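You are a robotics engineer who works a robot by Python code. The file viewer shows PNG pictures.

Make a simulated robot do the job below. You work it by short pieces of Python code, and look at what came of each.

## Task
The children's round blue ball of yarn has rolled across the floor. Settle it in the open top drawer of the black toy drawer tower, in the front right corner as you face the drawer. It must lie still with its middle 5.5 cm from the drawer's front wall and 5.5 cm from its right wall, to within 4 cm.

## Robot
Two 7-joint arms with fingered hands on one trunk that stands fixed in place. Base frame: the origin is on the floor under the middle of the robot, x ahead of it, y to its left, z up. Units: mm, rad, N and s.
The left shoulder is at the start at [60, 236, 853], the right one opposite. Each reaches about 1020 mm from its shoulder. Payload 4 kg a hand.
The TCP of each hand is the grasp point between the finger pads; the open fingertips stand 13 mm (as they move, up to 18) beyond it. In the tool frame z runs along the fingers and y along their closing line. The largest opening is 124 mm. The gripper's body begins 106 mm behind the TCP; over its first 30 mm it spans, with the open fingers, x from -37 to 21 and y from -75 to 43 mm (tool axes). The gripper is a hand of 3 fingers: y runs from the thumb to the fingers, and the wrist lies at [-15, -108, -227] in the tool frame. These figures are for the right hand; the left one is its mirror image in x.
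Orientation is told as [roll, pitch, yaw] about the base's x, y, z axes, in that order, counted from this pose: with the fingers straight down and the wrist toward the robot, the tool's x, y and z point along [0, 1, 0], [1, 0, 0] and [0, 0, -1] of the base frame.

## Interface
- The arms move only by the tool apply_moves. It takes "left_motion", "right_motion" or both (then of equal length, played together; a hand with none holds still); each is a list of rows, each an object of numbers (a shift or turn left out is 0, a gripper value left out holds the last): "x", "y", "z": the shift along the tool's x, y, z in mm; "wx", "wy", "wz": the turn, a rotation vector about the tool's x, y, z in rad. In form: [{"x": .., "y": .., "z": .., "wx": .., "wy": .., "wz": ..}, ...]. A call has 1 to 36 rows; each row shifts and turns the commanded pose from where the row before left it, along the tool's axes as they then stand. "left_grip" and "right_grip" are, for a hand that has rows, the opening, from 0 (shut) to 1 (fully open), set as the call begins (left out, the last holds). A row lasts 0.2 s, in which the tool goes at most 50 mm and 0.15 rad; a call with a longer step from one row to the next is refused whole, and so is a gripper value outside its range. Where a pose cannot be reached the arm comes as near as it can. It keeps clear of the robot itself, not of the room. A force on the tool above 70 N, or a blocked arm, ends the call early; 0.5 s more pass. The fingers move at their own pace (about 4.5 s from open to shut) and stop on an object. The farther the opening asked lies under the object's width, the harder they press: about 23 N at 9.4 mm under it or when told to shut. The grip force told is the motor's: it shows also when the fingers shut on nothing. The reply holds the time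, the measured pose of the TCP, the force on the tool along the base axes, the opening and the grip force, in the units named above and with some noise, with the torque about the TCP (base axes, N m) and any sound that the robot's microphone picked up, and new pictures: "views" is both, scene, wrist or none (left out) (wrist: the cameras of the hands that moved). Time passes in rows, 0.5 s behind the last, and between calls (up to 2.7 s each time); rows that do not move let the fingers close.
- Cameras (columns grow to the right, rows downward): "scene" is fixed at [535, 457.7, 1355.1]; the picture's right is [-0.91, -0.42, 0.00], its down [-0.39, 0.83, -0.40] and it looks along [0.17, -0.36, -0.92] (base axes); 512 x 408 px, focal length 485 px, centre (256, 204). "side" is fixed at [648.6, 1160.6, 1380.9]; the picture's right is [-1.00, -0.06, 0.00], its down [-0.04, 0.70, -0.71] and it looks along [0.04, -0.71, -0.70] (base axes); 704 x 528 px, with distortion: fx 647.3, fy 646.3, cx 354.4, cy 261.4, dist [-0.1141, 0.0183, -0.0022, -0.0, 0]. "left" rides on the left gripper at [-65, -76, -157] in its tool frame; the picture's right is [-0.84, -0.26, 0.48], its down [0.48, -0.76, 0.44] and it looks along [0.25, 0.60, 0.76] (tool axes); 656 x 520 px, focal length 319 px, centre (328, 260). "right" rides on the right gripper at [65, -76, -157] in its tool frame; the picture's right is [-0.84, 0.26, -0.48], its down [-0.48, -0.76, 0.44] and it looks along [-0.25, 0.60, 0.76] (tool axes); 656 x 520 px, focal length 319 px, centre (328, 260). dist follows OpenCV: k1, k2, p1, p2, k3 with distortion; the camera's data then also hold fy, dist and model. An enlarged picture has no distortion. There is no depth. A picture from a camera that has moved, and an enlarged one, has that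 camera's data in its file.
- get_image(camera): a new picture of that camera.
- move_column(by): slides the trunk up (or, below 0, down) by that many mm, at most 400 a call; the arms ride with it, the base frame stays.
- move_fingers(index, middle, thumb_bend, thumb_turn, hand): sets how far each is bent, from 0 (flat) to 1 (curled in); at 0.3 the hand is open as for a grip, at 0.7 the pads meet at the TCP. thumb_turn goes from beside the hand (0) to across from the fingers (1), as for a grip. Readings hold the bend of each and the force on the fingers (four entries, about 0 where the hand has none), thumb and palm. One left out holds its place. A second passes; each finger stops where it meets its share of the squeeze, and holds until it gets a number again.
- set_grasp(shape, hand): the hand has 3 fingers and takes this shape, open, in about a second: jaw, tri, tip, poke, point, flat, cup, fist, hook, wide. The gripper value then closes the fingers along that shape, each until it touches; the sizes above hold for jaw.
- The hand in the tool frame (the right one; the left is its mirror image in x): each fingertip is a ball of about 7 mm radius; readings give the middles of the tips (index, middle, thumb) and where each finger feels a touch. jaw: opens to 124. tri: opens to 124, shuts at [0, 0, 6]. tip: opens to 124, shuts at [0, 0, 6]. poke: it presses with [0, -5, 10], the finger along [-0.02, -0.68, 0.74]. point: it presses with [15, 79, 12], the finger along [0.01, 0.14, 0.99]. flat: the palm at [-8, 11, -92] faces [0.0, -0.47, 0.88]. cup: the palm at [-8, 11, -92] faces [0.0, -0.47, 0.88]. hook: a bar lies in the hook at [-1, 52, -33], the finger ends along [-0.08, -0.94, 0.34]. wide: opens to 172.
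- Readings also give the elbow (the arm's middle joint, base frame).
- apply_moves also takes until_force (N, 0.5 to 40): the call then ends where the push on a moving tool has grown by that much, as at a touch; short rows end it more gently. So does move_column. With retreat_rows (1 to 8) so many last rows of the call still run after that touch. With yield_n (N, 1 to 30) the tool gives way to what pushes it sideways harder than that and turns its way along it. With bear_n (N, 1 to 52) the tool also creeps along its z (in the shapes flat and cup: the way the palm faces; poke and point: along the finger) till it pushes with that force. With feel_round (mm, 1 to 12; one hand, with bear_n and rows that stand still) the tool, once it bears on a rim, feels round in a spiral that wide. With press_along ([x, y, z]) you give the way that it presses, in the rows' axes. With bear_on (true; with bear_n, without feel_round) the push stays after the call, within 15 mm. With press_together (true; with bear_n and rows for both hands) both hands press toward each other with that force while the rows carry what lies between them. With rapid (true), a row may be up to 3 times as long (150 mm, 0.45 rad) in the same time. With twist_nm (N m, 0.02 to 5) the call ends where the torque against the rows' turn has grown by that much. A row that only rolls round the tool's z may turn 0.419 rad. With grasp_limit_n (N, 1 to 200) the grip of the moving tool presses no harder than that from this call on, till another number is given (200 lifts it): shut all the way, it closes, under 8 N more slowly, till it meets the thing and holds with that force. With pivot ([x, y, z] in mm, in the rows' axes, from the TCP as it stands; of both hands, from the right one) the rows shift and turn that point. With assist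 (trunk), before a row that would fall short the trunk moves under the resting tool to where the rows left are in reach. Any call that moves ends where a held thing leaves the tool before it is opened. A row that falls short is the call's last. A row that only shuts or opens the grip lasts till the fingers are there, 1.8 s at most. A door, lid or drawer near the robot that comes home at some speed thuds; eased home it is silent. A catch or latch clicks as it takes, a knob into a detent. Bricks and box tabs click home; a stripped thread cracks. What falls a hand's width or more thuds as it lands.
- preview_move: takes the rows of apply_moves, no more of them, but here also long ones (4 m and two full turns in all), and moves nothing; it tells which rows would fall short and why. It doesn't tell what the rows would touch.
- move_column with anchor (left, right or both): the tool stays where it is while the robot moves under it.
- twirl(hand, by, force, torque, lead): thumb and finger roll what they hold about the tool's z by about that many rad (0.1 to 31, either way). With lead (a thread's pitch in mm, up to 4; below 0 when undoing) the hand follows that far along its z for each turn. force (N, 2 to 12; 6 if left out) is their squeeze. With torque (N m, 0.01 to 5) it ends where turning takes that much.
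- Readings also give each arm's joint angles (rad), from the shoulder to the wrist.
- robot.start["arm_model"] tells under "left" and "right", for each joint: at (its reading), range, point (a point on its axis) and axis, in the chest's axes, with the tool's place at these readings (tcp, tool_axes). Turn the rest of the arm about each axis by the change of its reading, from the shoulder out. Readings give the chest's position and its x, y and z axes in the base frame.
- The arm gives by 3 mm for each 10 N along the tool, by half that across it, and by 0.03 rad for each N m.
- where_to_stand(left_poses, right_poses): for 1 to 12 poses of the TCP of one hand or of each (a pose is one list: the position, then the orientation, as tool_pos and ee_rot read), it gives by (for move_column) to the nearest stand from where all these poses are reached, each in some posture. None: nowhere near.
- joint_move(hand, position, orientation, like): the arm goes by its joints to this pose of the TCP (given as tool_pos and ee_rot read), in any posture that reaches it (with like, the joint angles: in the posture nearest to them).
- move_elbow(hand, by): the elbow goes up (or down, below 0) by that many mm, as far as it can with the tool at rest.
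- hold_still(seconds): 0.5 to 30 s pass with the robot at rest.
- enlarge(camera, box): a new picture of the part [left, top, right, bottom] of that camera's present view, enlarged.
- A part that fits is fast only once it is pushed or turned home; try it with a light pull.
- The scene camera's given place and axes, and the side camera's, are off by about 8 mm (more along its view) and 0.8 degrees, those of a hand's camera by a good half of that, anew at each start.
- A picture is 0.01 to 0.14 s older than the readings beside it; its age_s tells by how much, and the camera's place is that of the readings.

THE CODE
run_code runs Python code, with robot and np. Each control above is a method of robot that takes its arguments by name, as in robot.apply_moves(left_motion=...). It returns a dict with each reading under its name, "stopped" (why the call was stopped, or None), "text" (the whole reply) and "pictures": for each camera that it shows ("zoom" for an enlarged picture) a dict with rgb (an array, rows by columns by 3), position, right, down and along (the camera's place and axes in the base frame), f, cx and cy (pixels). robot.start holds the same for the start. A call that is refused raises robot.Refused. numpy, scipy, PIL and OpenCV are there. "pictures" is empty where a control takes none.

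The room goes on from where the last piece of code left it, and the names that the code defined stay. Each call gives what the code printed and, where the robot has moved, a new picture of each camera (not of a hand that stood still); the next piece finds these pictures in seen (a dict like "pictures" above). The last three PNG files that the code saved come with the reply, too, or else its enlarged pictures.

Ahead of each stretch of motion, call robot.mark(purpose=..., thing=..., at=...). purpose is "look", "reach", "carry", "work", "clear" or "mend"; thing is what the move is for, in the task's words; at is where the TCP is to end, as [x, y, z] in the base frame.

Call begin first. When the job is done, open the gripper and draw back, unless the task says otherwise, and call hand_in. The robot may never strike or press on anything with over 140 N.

Request:
begin()

```text
The code runs in /workdir/runs/start0.
clock: 0.0
left_tool_pos: [620.4, 368.9, 687.1]
left_ee_rot: [0.0, 0.003, 0.001]
left_wrist_force: [0.0, 0.1, 0.7]
left_torque: [0.04, 0.0, 0.03]
left_gripper_width: 123.5
left_grasp_force: 0.0
left_shape: jaw
left_bend: [0.3, 0.3, 0.3, 0.98]
left_finger forces: [0.0, 0.0, 0.0, 0.0, 0.0, 0.0]
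left_fingertips: [[-8.7, 69.3, 4.9], [9.5, 68.9, 5.1], [-0.4, -68.8, 2.3]]
left_joint angles: [-0.024, 0.398, -0.332, 2.014, 0.035, 0.037, -0.389]
left_elbow: [248.9, 362.2, 1182.6]
right_tool_pos: [611.1, -45.3, 624.5]
right_ee_rot: [-0.001, 0.002, -0.001]
right_wrist_force: [0.4, -0.4, 0.5]
right_torque: [-0.02, 0.01, 0.01]
right_gripper_width: 123.6
right_grasp_force: 0.1
right_shape: jaw
right_bend: [0.3, 0.3, 0.3, 0.98]
right_finger forces: [0.1, 0.1, 0.1, 0.0, 0.1, 0.0]
right_fingertips: [[7.9, 69.1, 5.7], [-8.6, 69.4, 4.4], [-0.2, -69.0, 1.7]]
right_joint angles: [-0.71, 0.789, -0.435, 2.023, 1.166, -0.262, -0.862]
right_elbow: [304.1, -148.6, 1155.8]
trunk travel left (down, up): [-216.0, 374.0]
chest position: [1.1, 0.3, 854.7]
chest axes: [[1.0, 0.0, -0.0021], [0.0, 1.0, -0.0009], [0.0021, 0.0009, 1.0]]
at 0 s; pictures: scene, right, left, side
```

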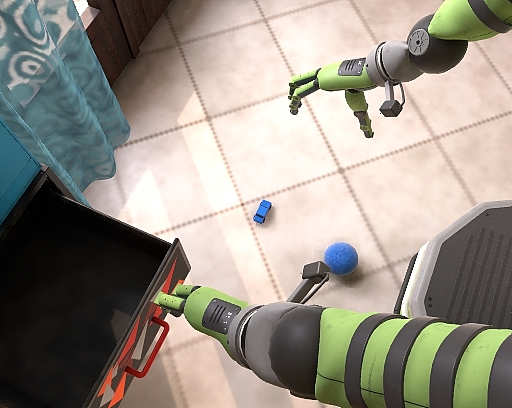

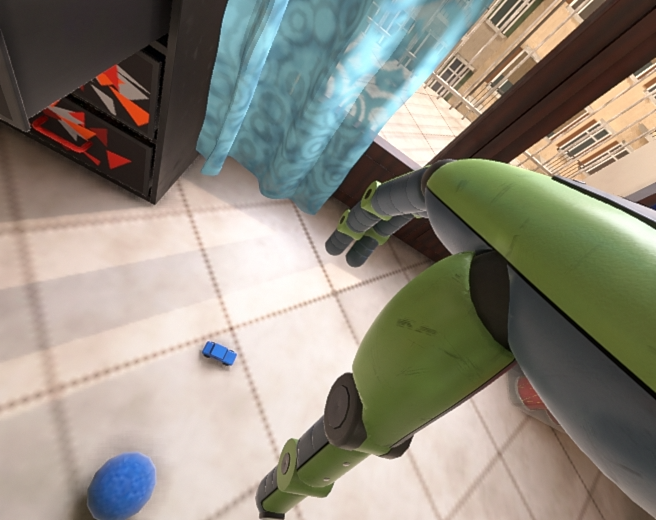

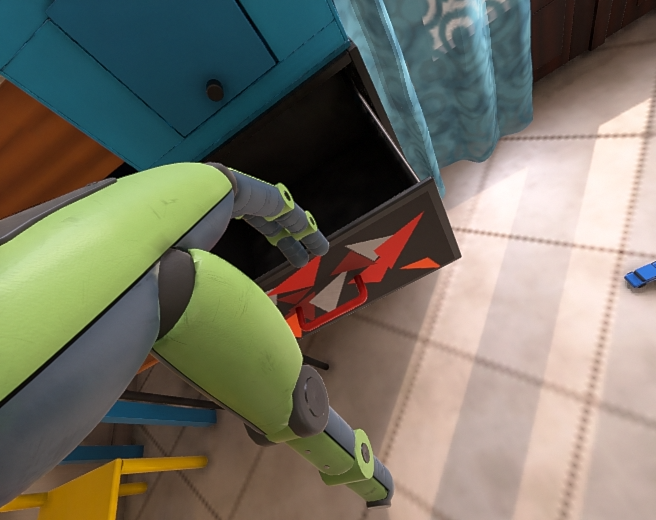

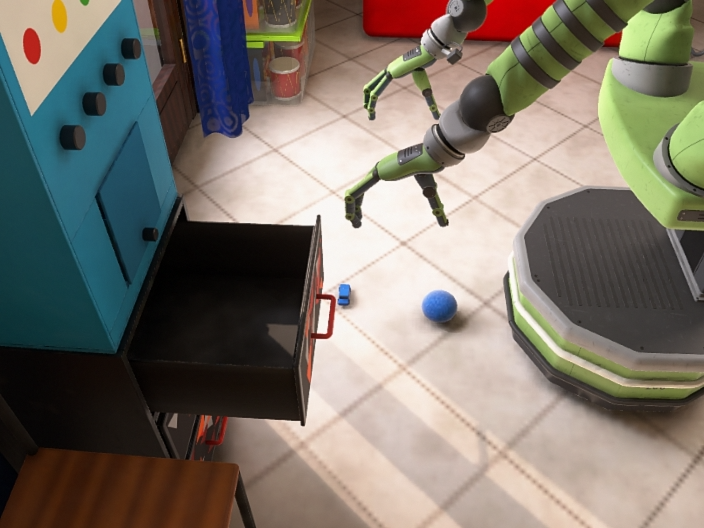

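```python
import json
from PIL import Image
print(robot.start.keys())
for k,p in robot.start['pictures'].items():
    print(k,{a:(b if a!='rgb' else b.shape) for a,b in p.items()})
print(robot.start['arm_model'])
def save(p,name,scale=1):
    im=Image.fromarray(np.asarray(p['rgb']).astype(np.uint8))
    if scale!=1: im=im.resize((int(im.width*scale),int(im.height*scale)),Image.LANCZOS)
    im.save(name)
P0=robot.start['pictures']
save(P0['scene'],'scene0.png',2)
save(P0['side'],'side0.png',2)
save(P0['left'],'left0.png',2)
```

```text
dict_keys(['stopped', 'text', 'clock', 'left_tool_pos', 'left_ee_rot', 'left_wrist_force', 'left_torque', 'left_gripper_width', 'left_grasp_force', 'left_shape', 'left_bend', 'left_finger forces', 'left_fingertips', 'left_joint angles', 'left_elbow', 'right_tool_pos', 'right_ee_rot', 'right_wrist_force', 'right_torque', 'right_gripper_width', 'right_grasp_force', 'right_shape', 'right_bend', 'right_finger forces', 'right_fingertips', 'right_joint angles', 'right_elbow', 'trunk travel left (down, up)', 'chest position', 'chest axes', 'pictures', 'arm_model'])
scene {'position': array([ 535. ,  457.7, 1355.1]), 'right': array([-0.9078, -0.4194,  0.    ]), 'down': array([-0.3852,  0.8338, -0.3955]), 'along': array([ 0.1659, -0.3591, -0.9185]), 'f': 484.7, 'cx': 256.0, 'cy': 204.0, 'age_s': 0.029, 'rgb': (408, 512, 3)}
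right {'position': array([535.5,  19.8, 781.5]), 'right': array([ 0.2553, -0.8371,  0.484 ]), 'down': array([-0.7605, -0.4829, -0.4341]), 'along': array([ 0.5971, -0.2572, -0.7598]), 'f': 318.8, 'cx': 328.0, 'cy': 260.0, 'age_s': 0.019, 'rgb': (520, 656, 3)}
left {'position': array([545. , 303.4, 846.5]), 'right': array([-0.2576, -0.8378, -0.4814]), 'down': array([-0.7597,  0.4834, -0.4349]), 'along': array([ 0.597 ,  0.2537, -0.761 ]), 'f': 318.8, 'cx': 328.0, 'cy': 260.0, 'age_s': 0.034, 'rgb': (520, 656, 3)}
side {'position': array([ 648.6, 1160.6, 1380.9]), 'right': array([-0.998 , -0.0633,  0.    ]), 'down': array([-0.0446,  0.7033, -0.7095]), 'along': array([ 0.0449, -0.7081, -0.7047]), 'f': 647.3, 'cx': 354.4, 'cy': 261.4, 'fy': 646.3, 'dist': array([-0.1141,  0.0183, -0.0022, -0.    ,  0.    ]), 'model': 'radial', 'age_s': 0.041, 'rgb': (528, 704, 3)}
{'left': {'at': [-0.02443, 0.39741, -0.33231, 2.01341, 0.03526, 0.03595, -0.38938], 'range': [[-2.25147, 2.25147], [-1.46608, 2.05949], [-2.56563, 2.56563], [0.03491, 2.56563], [-2.86234, 2.86234], [-2.00713, 2.00713], [-3.00197, 3.00197]], 'point': [[58.5, 176.0, -161.1], [58.2, 234.9, 0.6], [104.1, 271.4, 104.4], [245.9, 363.1, 329.2], [349.3, 378.4, 260.3], [508.6, 382.0, 64.3], [550.9, 382.0, 8.5]], 'axis': [[-0.002, 0.3421, 0.9397], [0.0252, 0.9394, -0.3419], [-0.3851, -0.3065, -0.8705], [-0.2771, 0.9381, -0.2077], [-0.6306, -0.0144, 0.776], [-0.3025, 0.9253, -0.2286], [-0.6044, -0.0008, 0.7967]], 'slides': [False, False, False, False, False, False, False], 'tcp': [616.9, 367.1, -162.1], 'tool_axes': [[-0.0001, 1.0, 0.0009], [1.0, 0.0001, 0.0032], [0.0032, 0.0009, -1.0]]}, 'right': {'at': [-0.71035, 0.78837, -0.43494, 2.02353, 1.16658, -0.2618, -0.86254], 'range': [[-2.25147, 2.25147], [-1.46608, 2.05949], [-2.56563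, 2.56563], [0.03491, 2.56563], [-2.86234, 2.86234], [-2.00713, 2.00713], [-3.00197, 3.00197]], 'point': [[58.5, -177.2, -161.4], [58.2, -236.3, 0.2], [122.1, -213.4, 98.3], [301.2, -147.7, 304.7], [386.6, -112.1, 220.5], [500.2, -62.3, 0.4], [542.5, -62.3, -55.3]], 'axis': [[0.002, 0.3437, -0.9391], [-0.6526, 0.712, 0.2592], [0.5359, 0.192, 0.8222], [-0.3662, 0.9303, 0.0215], [0.4497, 0.1972, -0.8712], [0.605, 0.6503, 0.4595], [0.6044, 0.0006, -0.7967]], 'slides': [False, False, False, False, False, False, False], 'tcp': [608.5, -47.1, -225.9], 'tool_axes': [[-0.0001, 1.0, 0.0008], [1.0, 0.0001, 0.0032], [0.0032, 0.0008, -1.0]]}}
at 0 s; pictures: scene0.png, side0.png, left0.png
```

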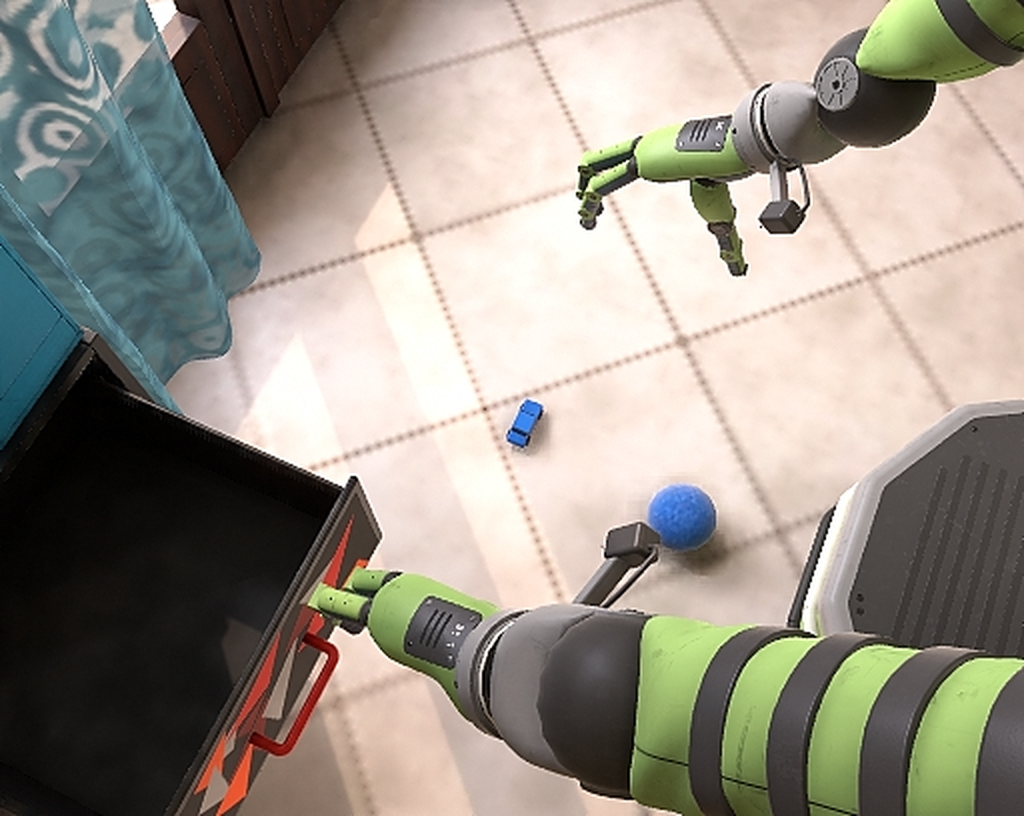

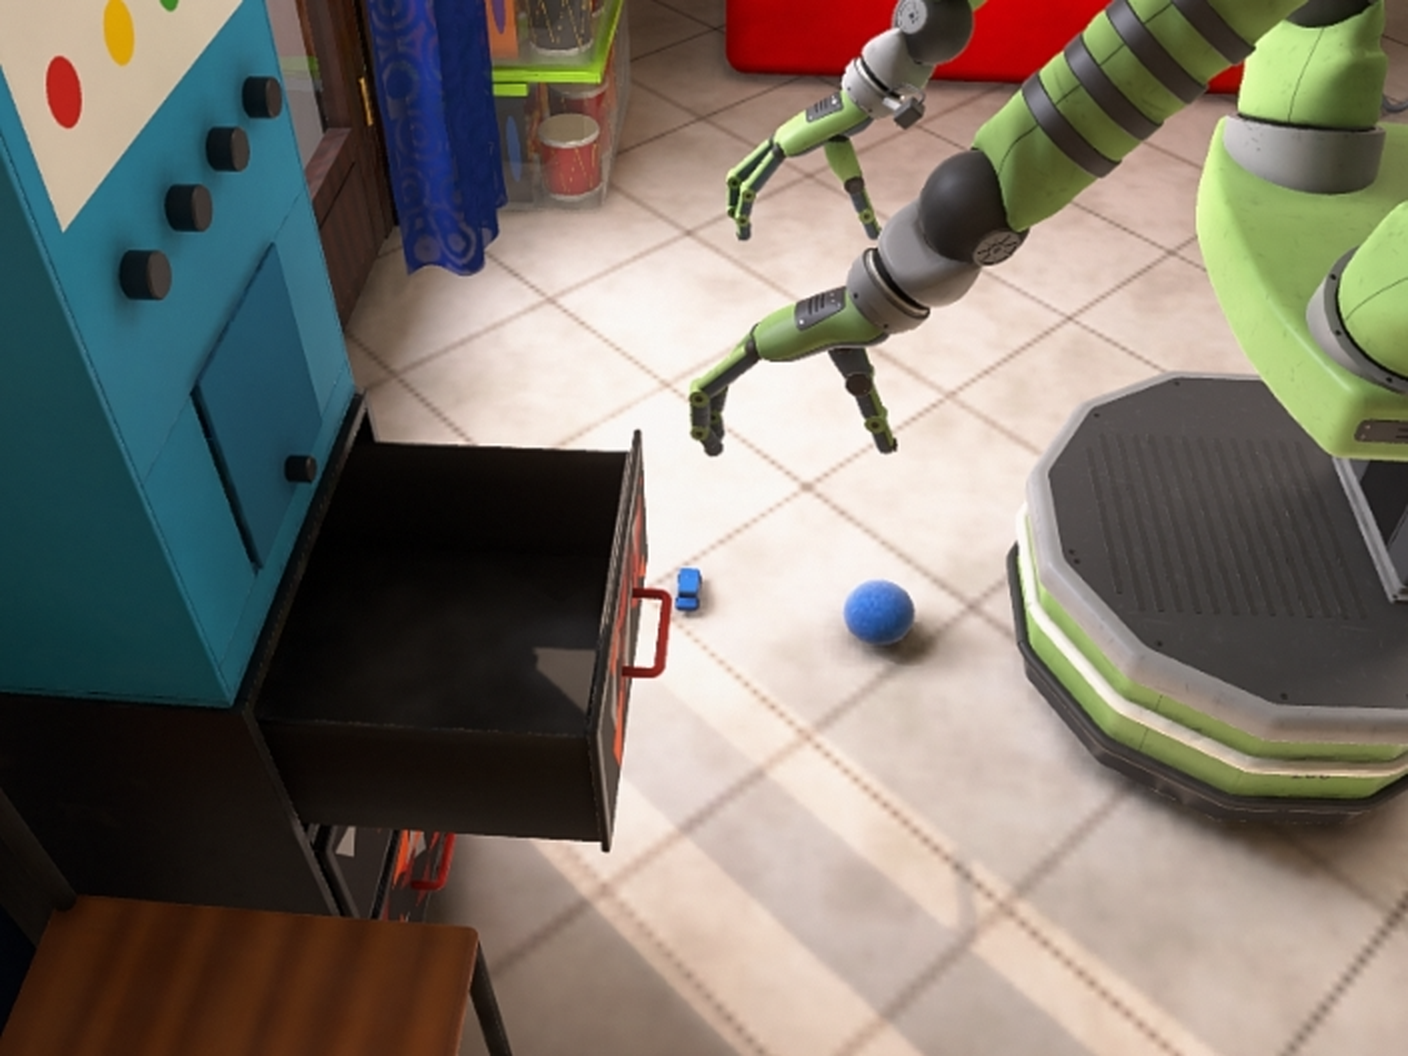

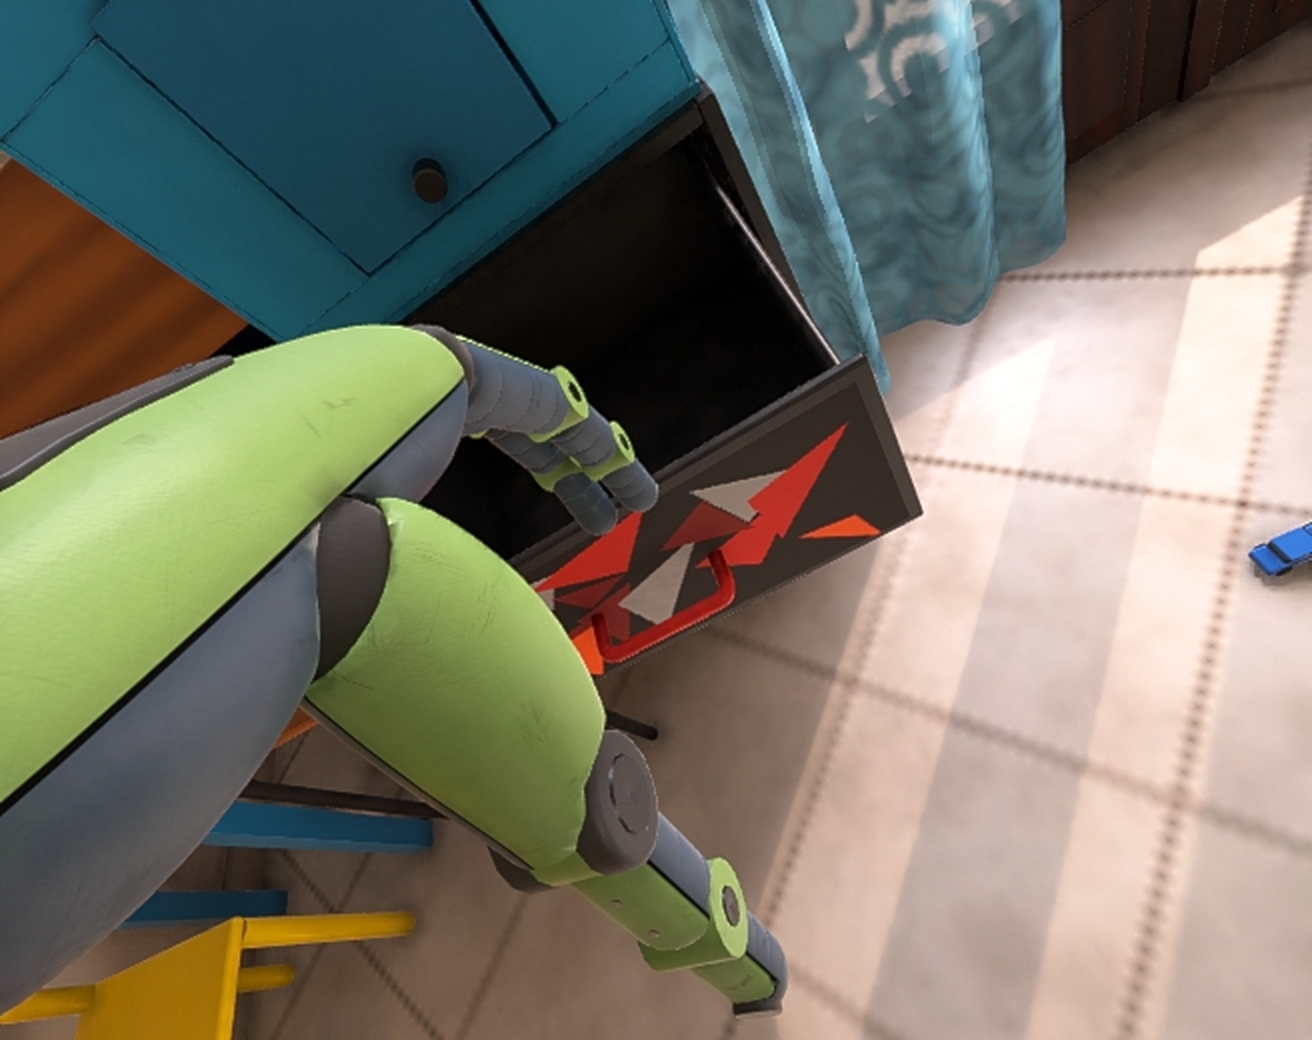

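```python
def zoom(cam,box,name,gamma=None):
    r=robot.enlarge(camera=cam,box=box)
    p=r['pictures']['zoom']
    a=np.asarray(p['rgb']).astype(float)
    if gamma: a=255*(a/255)**gamma
    Image.fromarray(a.astype(np.uint8)).save(name)
    print(name,{k:(v if k!='rgb' else v.shape) for k,v in p.items()})
    return p
Zside=zoom('side',[110,190,360,440],'z_side.png',0.5)
Zscene=zoom('scene',[0,160,248,408],'z_scene.png',0.5)
Zleft=zoom('left',[200,30,500,330],'z_left.png',0.5)
```

```text
z_side.png {'position': array([ 648.6, 1160.6, 1380.9]), 'right': array([-0.998 , -0.0633,  0.    ]), 'down': array([-0.0446,  0.7033, -0.7095]), 'along': array([ 0.0449, -0.7081, -0.7047]), 'f': 1323.5, 'cx': 602.9, 'cy': 148.2, 'age_s': 0.041, 'rgb': (525, 704, 3)}
z_scene.png {'position': array([ 535. ,  457.7, 1355.1]), 'right': array([-0.9078, -0.4194,  0.    ]), 'down': array([-0.3852,  0.8338, -0.3955]), 'along': array([ 0.1659, -0.3591, -0.9185]), 'f': 797.5, 'cx': 421.2, 'cy': 72.4, 'age_s': 0.029, 'rgb': (408, 512, 3)}
z_left.png {'position': array([545. , 303.4, 846.5]), 'right': array([-0.2576, -0.8378, -0.4814]), 'down': array([-0.7597,  0.4834, -0.4349]), 'along': array([ 0.597 ,  0.2537, -0.761 ]), 'f': 552.7, 'cx': 289.9, 'cy': 398.7, 'age_s': 0.034, 'rgb': (520, 656, 3)}
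at 0 s; pictures: z_side.png, z_scene.png, z_left.png
```

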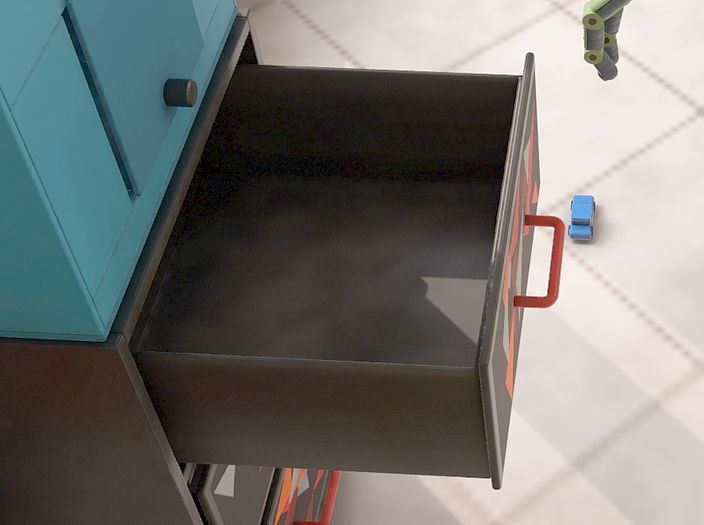

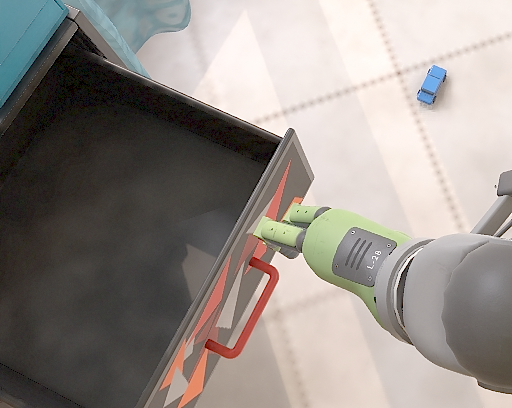

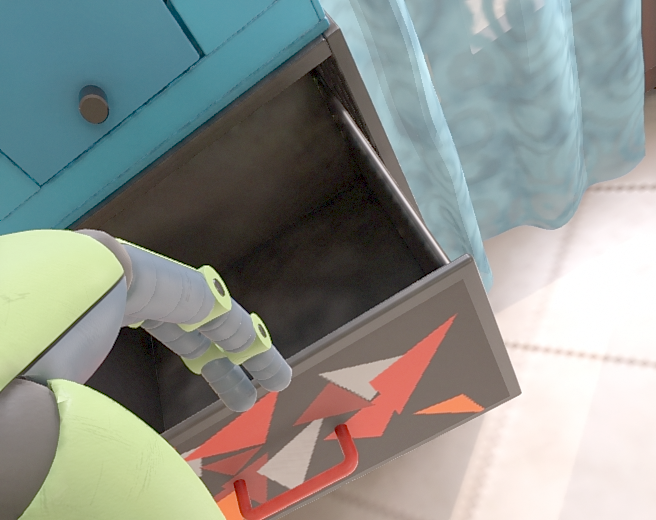

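```python
import cv2
from scipy.spatial.transform import Rotation as Rot
np.set_printoptions(precision=1,suppress=True)
def ray(p,u,v):
    fx=p['f'];fy=p.get('fy',fx)
    if 'dist' in p:
        K=np.array([[fx,0,p['cx']],[0,fy,p['cy']],[0,0,1.]])
        x,y=cv2.undistortPoints(np.array([[[u,v]]],float),K,np.array(p['dist'],float))[0,0]
    else: x=(u-p['cx'])/fx;y=(v-p['cy'])/fy
    d=x*np.array(p['right'])+y*np.array(p['down'])+np.array(p['along'])
    return np.array(p['position'],float),d/np.linalg.norm(d)
def proj(p,X):
    d=np.array(X,float)-p['position']
    x=d@p['right']/(d@p['along']);y=d@p['down']/(d@p['along'])
    if 'dist' in p:
        k1,k2,p1,p2,k3=p['dist'];r2=x*x+y*y;s=1+k1*r2+k2*r2*r2+k3*r2**3
        x,y=x*s+2*p1*x*y+p2*(r2+2*x*x),y*s+p1*(r2+2*y*y)+2*p2*x*y
    return np.array([p['cx']+p['f']*x,p['cy']+p.get('fy',p['f'])*y])
def tri(obs):
    A=np.zeros((3,3));b=np.zeros(3);R=[]
    for p,u,v in obs:
        o,d=ray(p,u,v);M=np.eye(3)-np.outer(d,d);A+=M;b+=M@o;R.append((o,M))
    X=np.linalg.solve(A,b)
    return X,np.array([np.linalg.norm(M@(X-o)) for o,M in R])
def onz(p,u,v,z):
    o,d=ray(p,u,v);return o+d*(z-o[2])/d[2]
print('panel top right',tri([(Zside,529,53),(Zscene,291,128),(Zleft,469,254)]))
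print('panel bot right',tri([(Zside,539,200),(Zscene,314,177),(Zleft,521,394)]))
print('right wall top front',tri([(Zside,520,76),(Zscene,281,139),(Zleft,447,263)]))
print('tower top right',tri([(Zside,246,12),(Zscene,72,10),(Zleft,333,25)]))
print('handle r',tri([(Zside,527,220),(Zscene,253,262),(Zleft,341,430)]))
print('handle l',tri([(Zside,516,301),(Zscene,209,344),(Zleft,240,484)]))
print('ball',tri([(P0['side'],439.5,306),(P0['scene'],341,258.5),(P0['right'],122,486)]))
print('car',tri([(P0['side'],344,295),(P0['scene'],262.5,211.5),(P0['right'],219,353)]))
Bs=zoom('side',[400,270,480,340],'b_side.png')
Bc=zoom('scene',[300,225,385,295],'b_scene.png')
Br=zoom('right',[60,420,190,520],'b_right.png')
```

```text
panel top right (array([767.7, 263.7, 598.9]), array([6.3, 8.3, 5.6]))
panel bot right (array([768.8, 263.2, 409.9]), array([1. , 6.5, 5.8]))
right wall top front (array([776.7, 275.9, 585.8]), array([3.1, 8.2, 6.5]))
tower top right (array([1027.6,  249.6,  623.2]), array([3.6, 9.4, 7.4]))
handle r (array([759.6, 389.9, 514.4]), array([6.6, 8.5, 5.1]))
handle l (array([759.9, 479.7, 513.9]), array([6.1, 8.2, 4.6]))
ball (array([485.4,  -6.7,  58. ]), array([6.8, 7.5, 7.3]))
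car (array([748.8, -57.2,  25. ]), array([8.9, 8.3, 7. ]))
b_side.png {'position': array([ 648.6, 1160.6, 1380.9]), 'right': array([-1. , -0.1,  0. ]), 'down': array([-0. ,  0.7, -0.7]), 'along': array([ 0. , -0.7, -0.7]), 'f': 4803.6, 'cx': -286.7, 'cy': -63.9, 'age_s': 0.041, 'rgb': (525, 704, 3)}
b_scene.png {'position': array([ 535. ,  457.7, 1355.1]), 'right': array([-0.9, -0.4,  0. ]), 'down': array([-0.4,  0.8, -0.4]), 'along': array([ 0.2, -0.4, -0.9]), 'f': 2825.3, 'cx': -248.2, 'cy': -122.4, 'age_s': 0.029, 'rgb': (408, 512, 3)}
b_right.png {'position': array([535.5,  19.8, 781.5]), 'right': array([ 0.3, -0.8,  0.5]), 'down': array([-0.8, -0.5, -0.4]), 'along': array([ 0.6, -0.3, -0.8]), 'f': 1608.9, 'cx': 1352.4, 'cy': -792.0, 'age_s': 0.019, 'rgb': (520, 656, 3)}
at 0 s; pictures: b_side.png, b_scene.png, b_right.png
```

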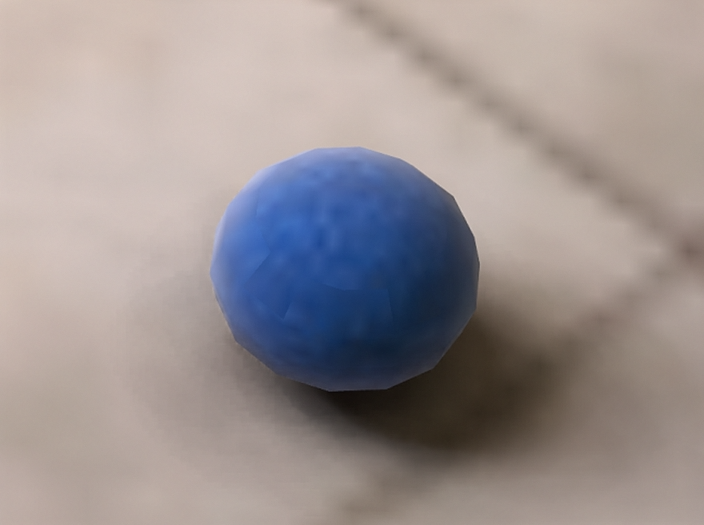

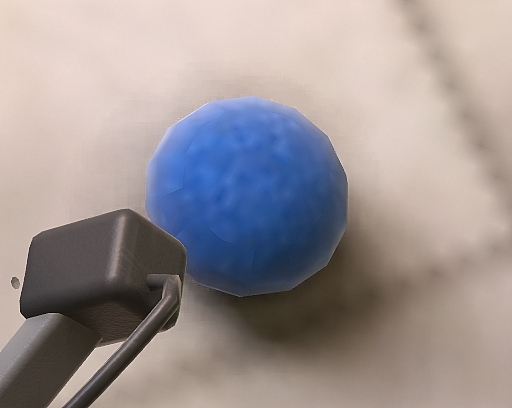

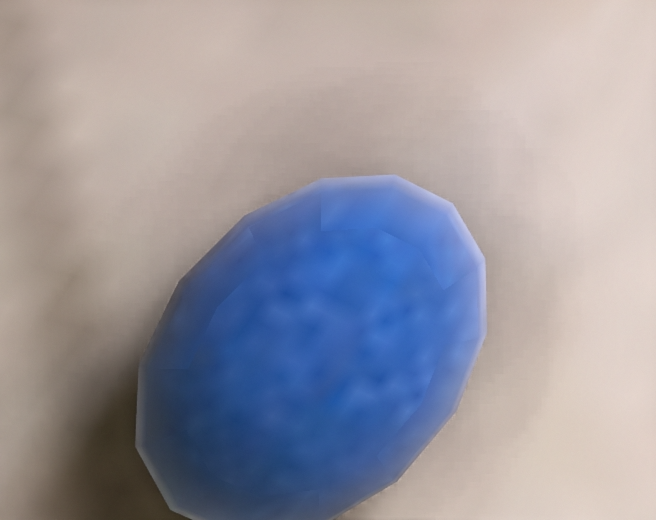

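```python
np.set_printoptions(precision=3,suppress=True)
R0=np.array([[0,1,0],[1,0,0],[0,0,-1.]]).T
def Rof(rpy): return Rot.from_euler('xyz',rpy).as_matrix()@R0
def rpyof(R): return Rot.from_matrix(R@R0.T).as_euler('xyz')
def zoom(cam,box,name,gamma=None,pts=None,scale=1):
    r=robot.enlarge(camera=cam,box=box)
    p=r['pictures']['zoom']
    show(p,name,gamma,pts,scale)
    return p
def show(p,name,gamma=None,pts=None,scale=1,lines=None):
    a=np.asarray(p['rgb']).astype(float)
    if gamma: a=255*(a/255)**gamma
    a=np.ascontiguousarray(a.astype(np.uint8))
    if scale!=1: a=cv2.resize(a,None,fx=scale,fy=scale,interpolation=cv2.INTER_CUBIC)
    if pts is not None:
        for X in pts:
            u=proj(p,X)*scale; cv2.circle(a,(int(round(u[0])),int(round(u[1]))),3,(255,0,0),-1)
    if lines is not None:
        for A,B in lines:
            q=np.array([proj(p,np.array(A)*(1-t)+np.array(B)*t)*scale for t in np.linspace(0,1,12)])
            cv2.polylines(a,[np.round(q).astype(np.int32)],False,(255,255,0),1)
    Image.fromarray(a).save(name)
S=robot.start
def tips(S,h): return np.array(S[h+'_tool_pos'])+np.array(S[h+'_fingertips'])@Rof(S[h+'_ee_rot']).T
TL=tips(S,'left');TR=tips(S,'right')
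HLs=zoom('side',[335,110,495,240],'hl_side.png',pts=list(TL)+[P0['left']['position']],scale=1.5)
HRs=zoom('side',[350,20,480,130],'hr_side.png',pts=list(TR)+[P0['right']['position']],scale=1.5)
HRc=zoom('scene',[280,40,415,145],'hr_scene.png',pts=list(TR)+[P0['right']['position']],scale=2)
for p,T in((HLs,TL),(HRs,TR),(HRc,TR)): print([proj(p,x) for x in T])
```

```text
[array([130.971, 442.882]), array([129.449, 472.749]), array([469.762, 464.688])]
[array([162.812, 481.2  ]), array([163.696, 459.481]), array([460.783, 474.182])]
[array([ 67.794, 255.294]), array([ 80.802, 227.347]), array([349.203, 341.405])]
at 0 s; pictures: hl_side.png, hr_side.png, hr_scene.png
```

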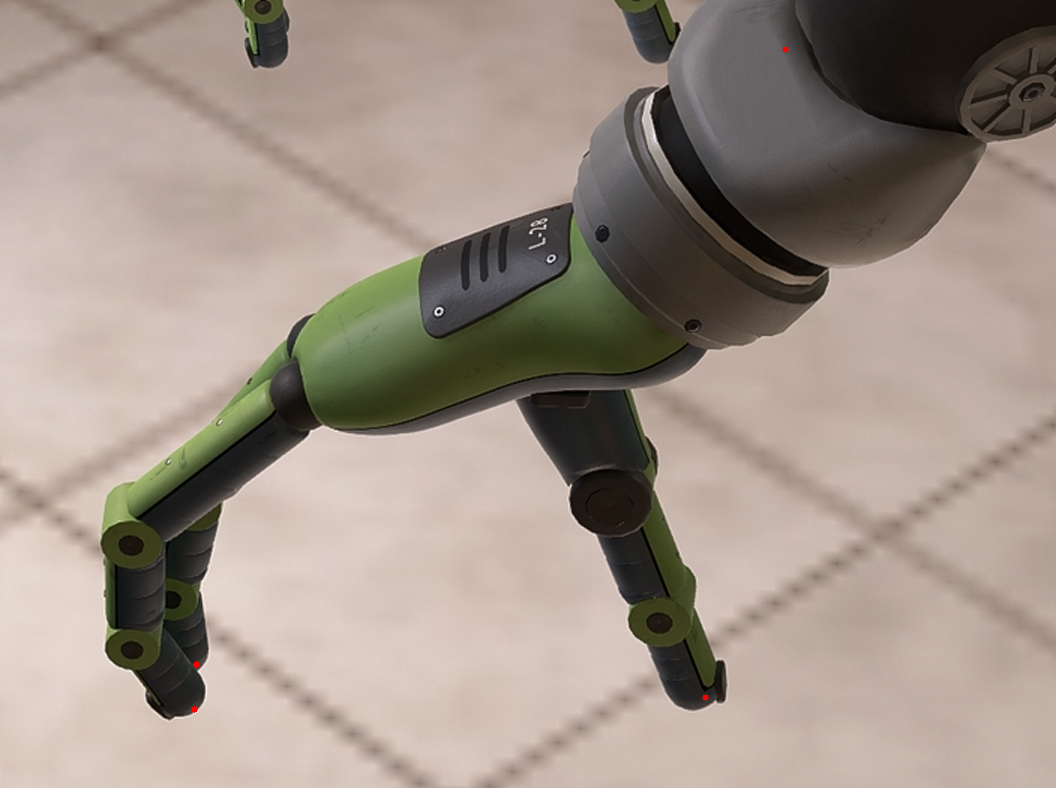

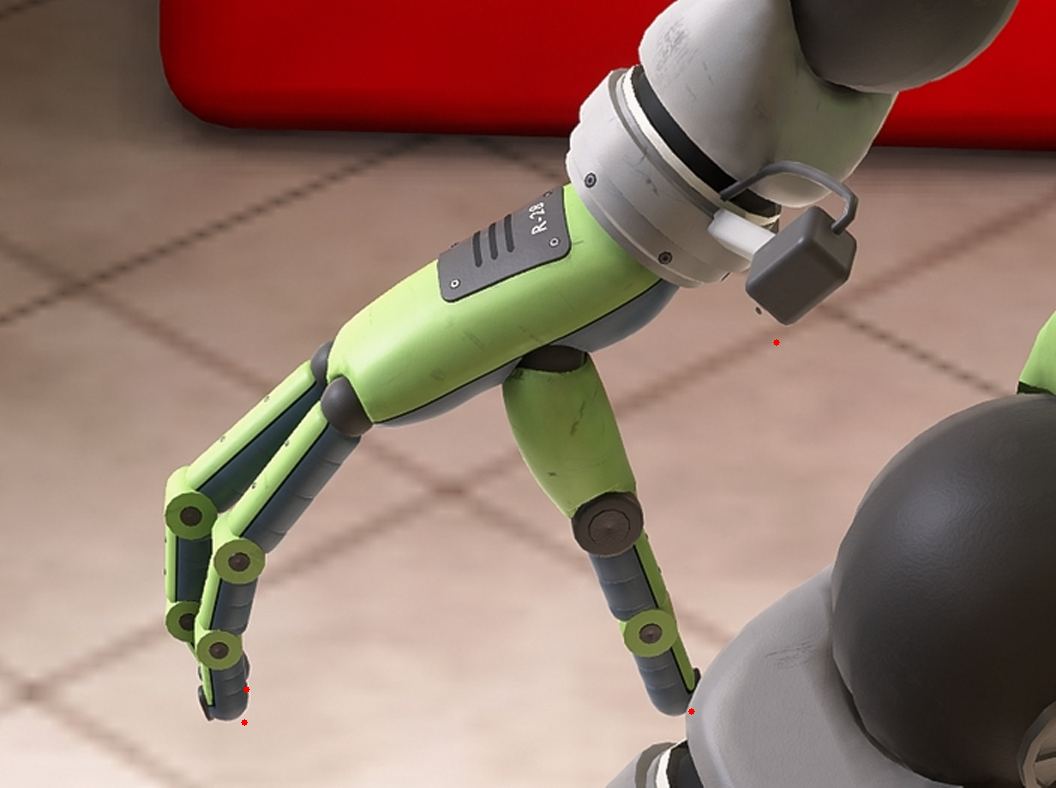

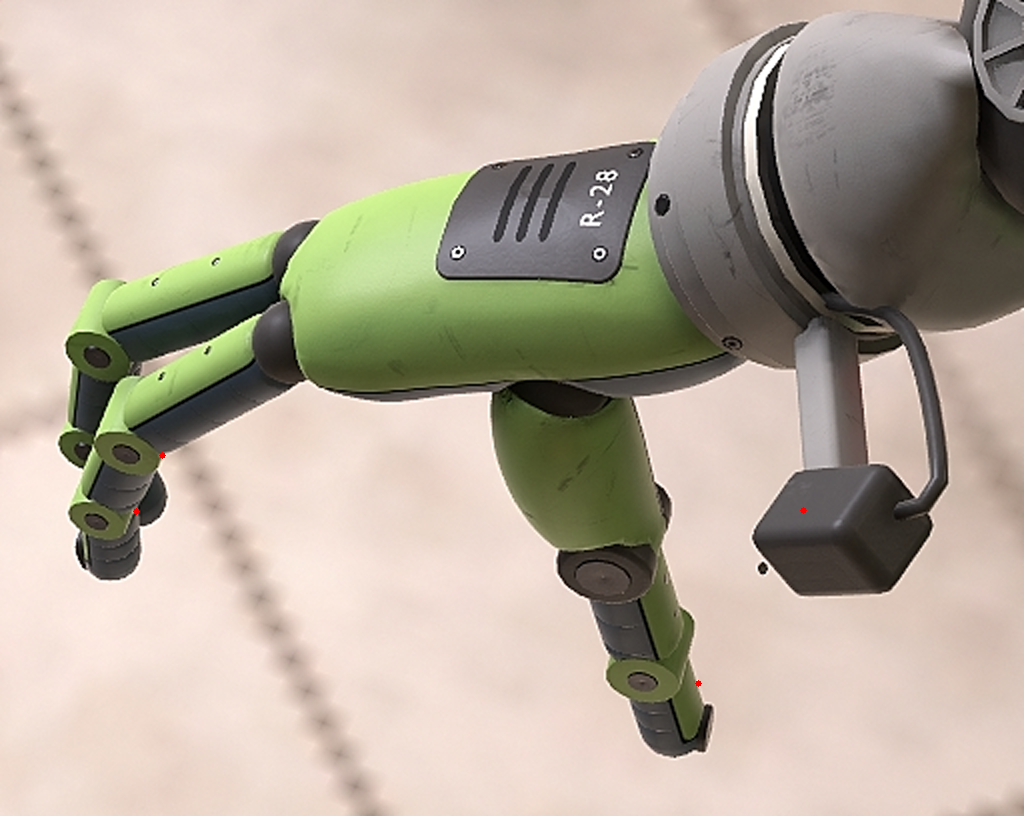

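```python
LL=zoom('left',[250,190,420,520],'ll.png',pts=list(TL),scale=1.5)
show(P0['right'],'r0.png',pts=list(TR),scale=2)
C1=zoom('side',[280,200,360,260],'c1.png',gamma=0.6)
for p,T in((LL,TL),(P0['right'],TR)): print([proj(p,x) for x in T])
```

```text
[array([304.275,  86.094]), array([271.737, 106.625]), array([392.576, 449.11 ])]
[array([336.603, 243.423]), array([356.755, 253.697]), array([281.818, 475.216])]
at 0 s; pictures: ll.png, r0.png, c1.png
```

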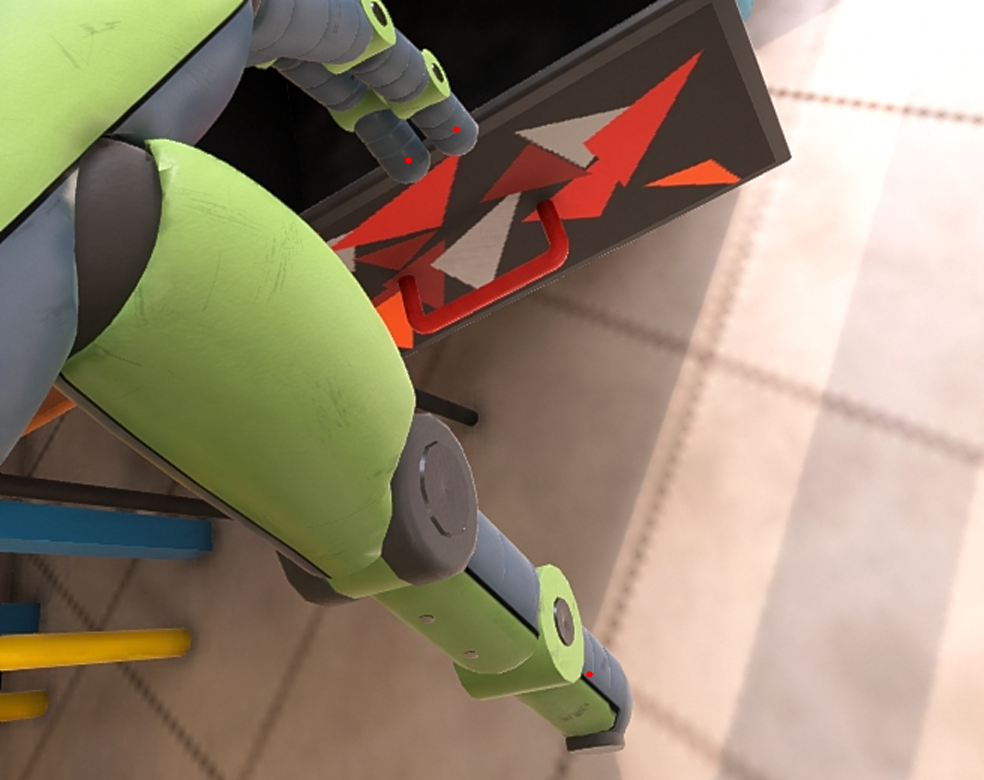

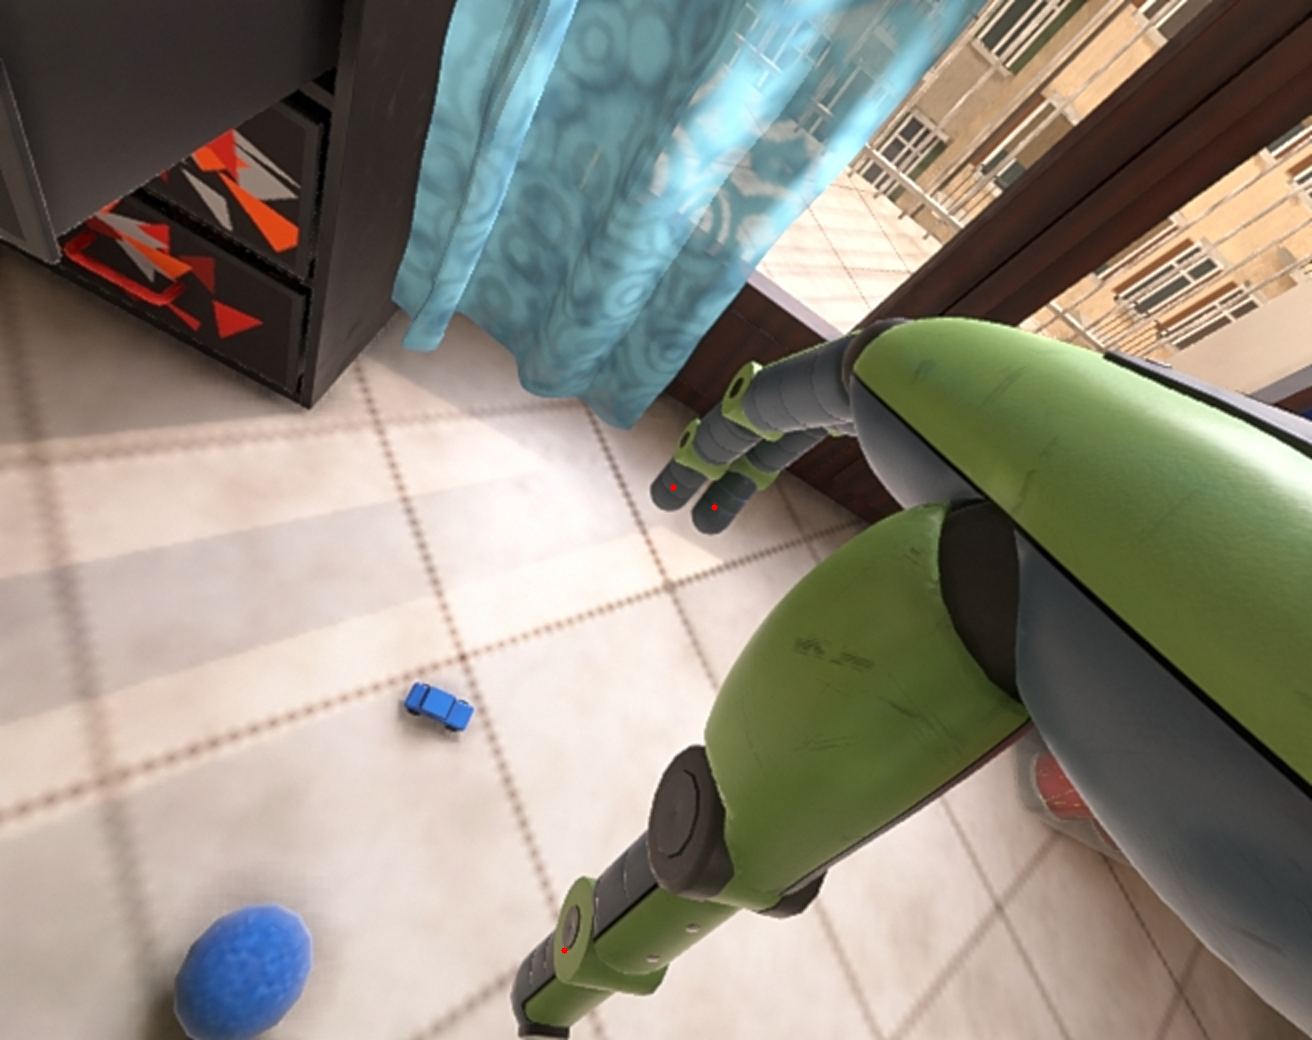

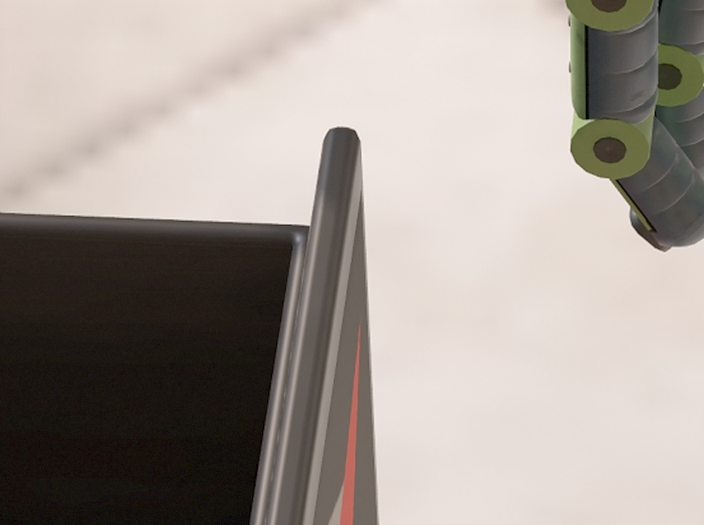

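```python
C2=zoom('scene',[125,220,210,290],'c2.png',gamma=0.6,scale=1.5)
C3=zoom('left',[370,160,490,270],'c3.png',gamma=0.6)
C4=zoom('right',[0,0,250,220],'c4.png',gamma=0.6)
```

```text
at 0 s; pictures: c2.png, c3.png, c4.png
```

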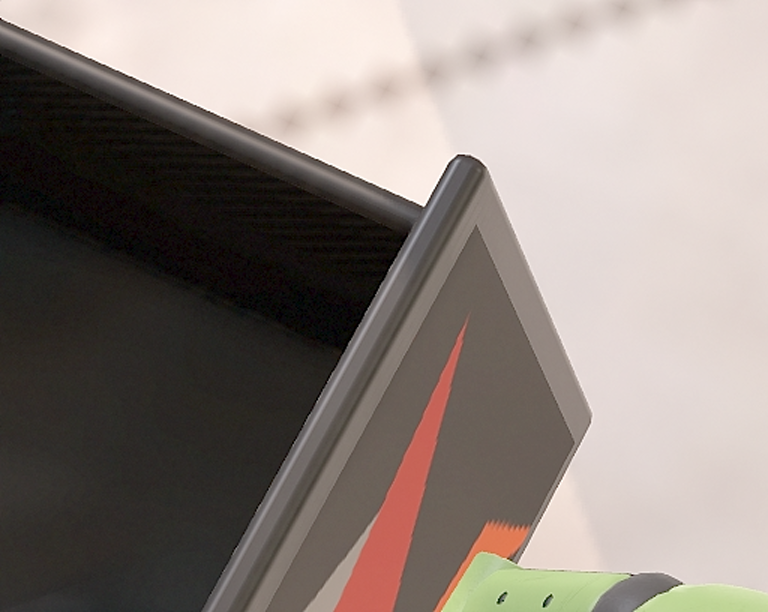

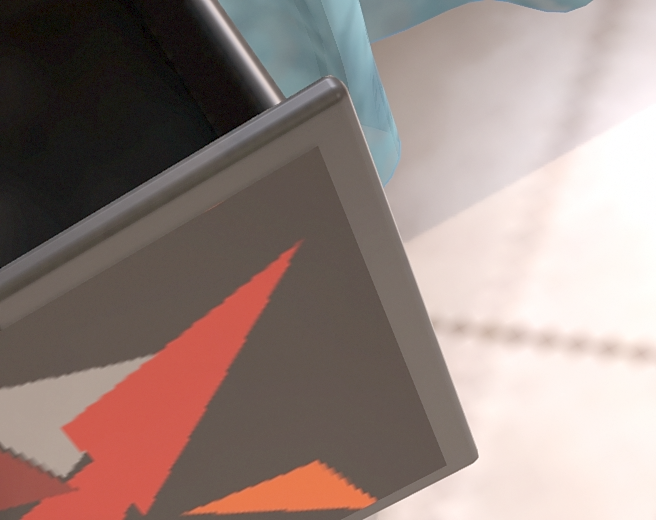

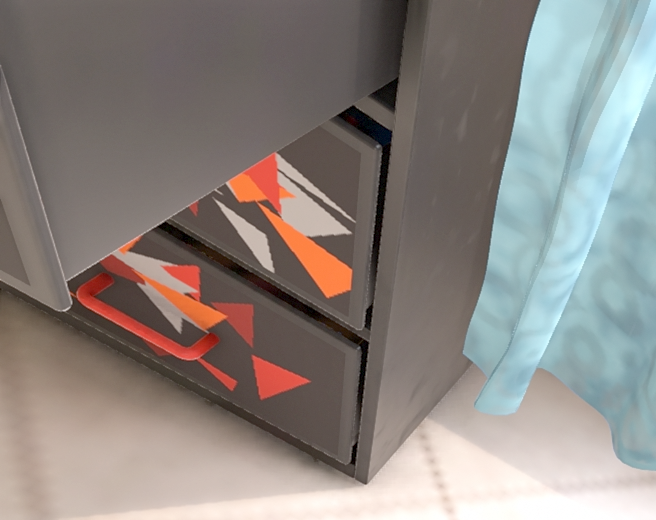

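```python
from scipy.optimize import least_squares
sc,sd,lf,rt=P0['scene'],P0['side'],P0['left'],P0['right']
floor={'scene':[(681,341),(487,409),(417,238),(868,274),(527,41),(780,534),(335,695)],
'side':[(806,487),(806,736),(1003,903),(603,889),(548,301),(692,233),(388,380),(948,385),(1082,285)],
'right':[(463,657),(669,585),(101,785),(38,455),(1000,907),(378,424)],
'left':[(852,680),(1182,799),(1241,503),(1293,269),(930,458)]}
for c,L in floor.items():
    print(c,[onz(P0[c],u/2,v/2,0)[:2].round() for u,v in L])
```

```text
scene [array([ 587., -287.]), array([814., -55.]), array([1050., -283.]), array([ 356., -528.]), array([1060., -743.]), array([346., -55.]), array([820., 411.])]
side [array([ 590., -316.]), array([585., 159.]), array([349., 390.]), array([823., 398.]), array([1068., -787.]), array([  821., -1033.]), array([1309., -540.]), array([ 351., -586.]), array([  74., -907.])]
right [array([814., -64.]), array([1052., -299.]), array([569., 175.]), array([817., 418.]), array([  816., -1008.]), array([1054.,  176.])]
left [array([817., 401.]), array([578., 162.]), array([816., -72.]), array([1050., -308.]), array([1057.,  163.])]
at 0 s; pictures: none, as the robot has not moved
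```

```python
cams=['scene','side','left','right']
def corr(p,e):
    q=dict(p);R=Rot.from_rotvec(e[3:6]).as_matrix()
    q['position']=np.array(p['position'])+e[:3]
    for k in('right','down','along'): q[k]=R@np.array(p[k])
    return q
obs=[] # cam,pic,u,v,key,sigma(px)
for c,L in floor.items():
    for u,v in L:
        X=onz(P0[c],u/2,v/2,0); ij=np.round((X[:2]-[816,-70])/237).astype(int)
        if (c,u)==('side',1082): continue
        obs.append((c,P0[c],u/2,v/2,('g',ij[0],ij[1]),1.0))
def add(c,p,uv,key,s,scale=1): obs.append((c,p,uv[0]/scale,uv[1]/scale,key,s))
for i,uv in enumerate([(184,643),(180,691),(688,684)]): add('side',HLs,uv,('k',TL[i]),5,1.5)
for i,uv in enumerate([(226,700),(228,668),(672,690)]): add('side',HRs,uv,('k',TR[i]),5,1.5)
for i,uv in enumerate([(113,554),(139,499),(673,726)]): add('scene',HRc,uv,('k',TR[i]),4,2)
for i,uv in enumerate([(457,135),(407,161)]): add('left',LL,uv,('k',TL[i]),3,1.5)
for i,uv in enumerate([(670,492),(712,514)]): add('right',rt,uv,('k',TR[i]),3,2)
free={'ptr':[767,263,599],'pbr':[768,263,410],'red':[765,290,560],'lab':[765,275,585],'labb':[765,275,420],'ball':[485,-7,40],'car':[748,-57,20],'hr':[760,390,514],'hl':[760,480,514],'tow':[1027,250,623]}
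add('side',C1,(341,133),('f','ptr'),5);add('scene',C2,(468,162),('f','ptr'),4,1.5);add('left',C3,(333,83),('f','ptr'),4)
add('scene',C2,(591,419),('f','pbr'),4,1.5);add('left',C3,(478,459),('f','pbr'),4);add('right',C4,(62,311),('f','pbr'),3);add('side',Zside,(539,200),('f','pbr'),5)
add('scene',C2,(469,314),('f','red'),4,1.5);add('left',C3,(302,240),('f','red'),4);add('side',C1,(360,315),('f','red'),10)
add('scene',C2,(477,224),('f','lab'),3,1.5);add('left',C3,(318,147),('f','lab'),3);add('side',C1,(361,190),('f','lab'),8)
add('scene',C2,(574,442),('f','labb'),3,1.5);add('left',C3,(446,464),('f','labb'),3);add('right',C4,(30,286),('f','labb'),3)
add('side',Bs,(345,269),('f','ball'),4);add('scene',Bc,(247,196),('f','ball'),3);add('right',Br,(315,355),('f','ball'),6)
add('side',sd,(344,295),('f','car'),1.5);add('scene',sc,(262.5,211.5),('f','car'),1.5);add('right',rt,(219,353),('f','car'),1.5)
for k,L in dict(hr=[(527,220),(253,262),(341,430)],hl=[(516,301),(209,344),(240,484)],tow=[(246,12),(72,10),(333,25)]).items():
    for c,p,uv in zip(['side','scene','left'],[Zside,Zscene,Zleft],L): add(c,p,uv,('f',k),3)
fk=list(free)
def unpack(x):
    E={c:x[6*i:6*i+6] for i,c in enumerate(cams)};g=x[24:28];F={k:x[28+3*i:31+3*i] for i,k in enumerate(fk)};return E,g,F
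def res(x):
    E,g,F=unpack(x);r=[]
    for c,p,u,v,key,s in obs:
        if key[0]=='g':
            a=g[2];X=np.r_[g[:2]+g[3]*np.array([[np.cos(a),-np.sin(a)],[np.sin(a),np.cos(a)]])@np.array(key[1:]),0]
        elif key[0]=='k':X=key[1]
        else:X=F[key[1]]
        r+=list((proj(corr(p,E[c]),X)-[u,v])/s)
    for c in cams:
        k=1 if c in('scene','side') else .6
        r+=list(E[c][:3]/(7*k))+list(E[c][3:]/(0.010*k))
    return np.array(r)
x0=np.r_[np.zeros(24),816,-70,0,237,np.concatenate([free[k] for k in fk])]
sol=least_squares(res,x0,loss='soft_l1',x_scale='jac')
E,g,F=unpack(sol.x)
for c in cams: print(c,E[c][:3],np.degrees(E[c][3:]))
print(g);print(F);print(np.abs(sol.fun).max(),np.sqrt((sol.fun**2).mean()))
cov=np.linalg.inv(sol.jac.T@sol.jac);print(np.sqrt(np.diag(cov))[28:].reshape(-1,3))
```

```text
scene [-0.666 -1.436  3.625] [-0.473 -0.257 -0.477]
side [-2.328  0.94  -1.922] [ 0.141 -0.213 -0.315]
left [ 2.577  0.442 -2.578] [ 0.018 -0.111  0.189]
right [ 8.358 -1.543 -7.086] [-0.444 -0.068 -0.064]
[820.857 -70.223   0.002 236.482]
{'ptr': array([767.552, 260.823, 595.947]), 'pbr': array([766.284, 260.002, 422.672]), 'red': array([763.176, 279.595, 560.762]), 'lab': array([762.789, 268.939, 586.58 ]), 'labb': array([764.235, 268.706, 432.839]), 'ball': array([485.924, -20.53 ,  36.051]), 'car': array([752.728, -69.358,  12.907]), 'hr': array([761.033, 386.464, 510.953]), 'hl': array([761.587, 476.618, 510.526]), 'tow': array([1028.051,  245.131,  622.475])}
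4.830225146903501 0.8537447825877444
[[1.252 1.277 1.776]
 [1.843 1.393 2.834]
 [1.643 1.272 2.49 ]
 [1.416 1.175 2.017]
 [1.73  1.3   2.677]
 [2.189 2.602 4.34 ]
 [3.461 4.226 8.505]
 [2.269 1.914 3.515]
 [2.22  1.99  3.25 ]
 [4.038 2.532 3.568]]
at 0 s; pictures: none, as the robot has not moved
```

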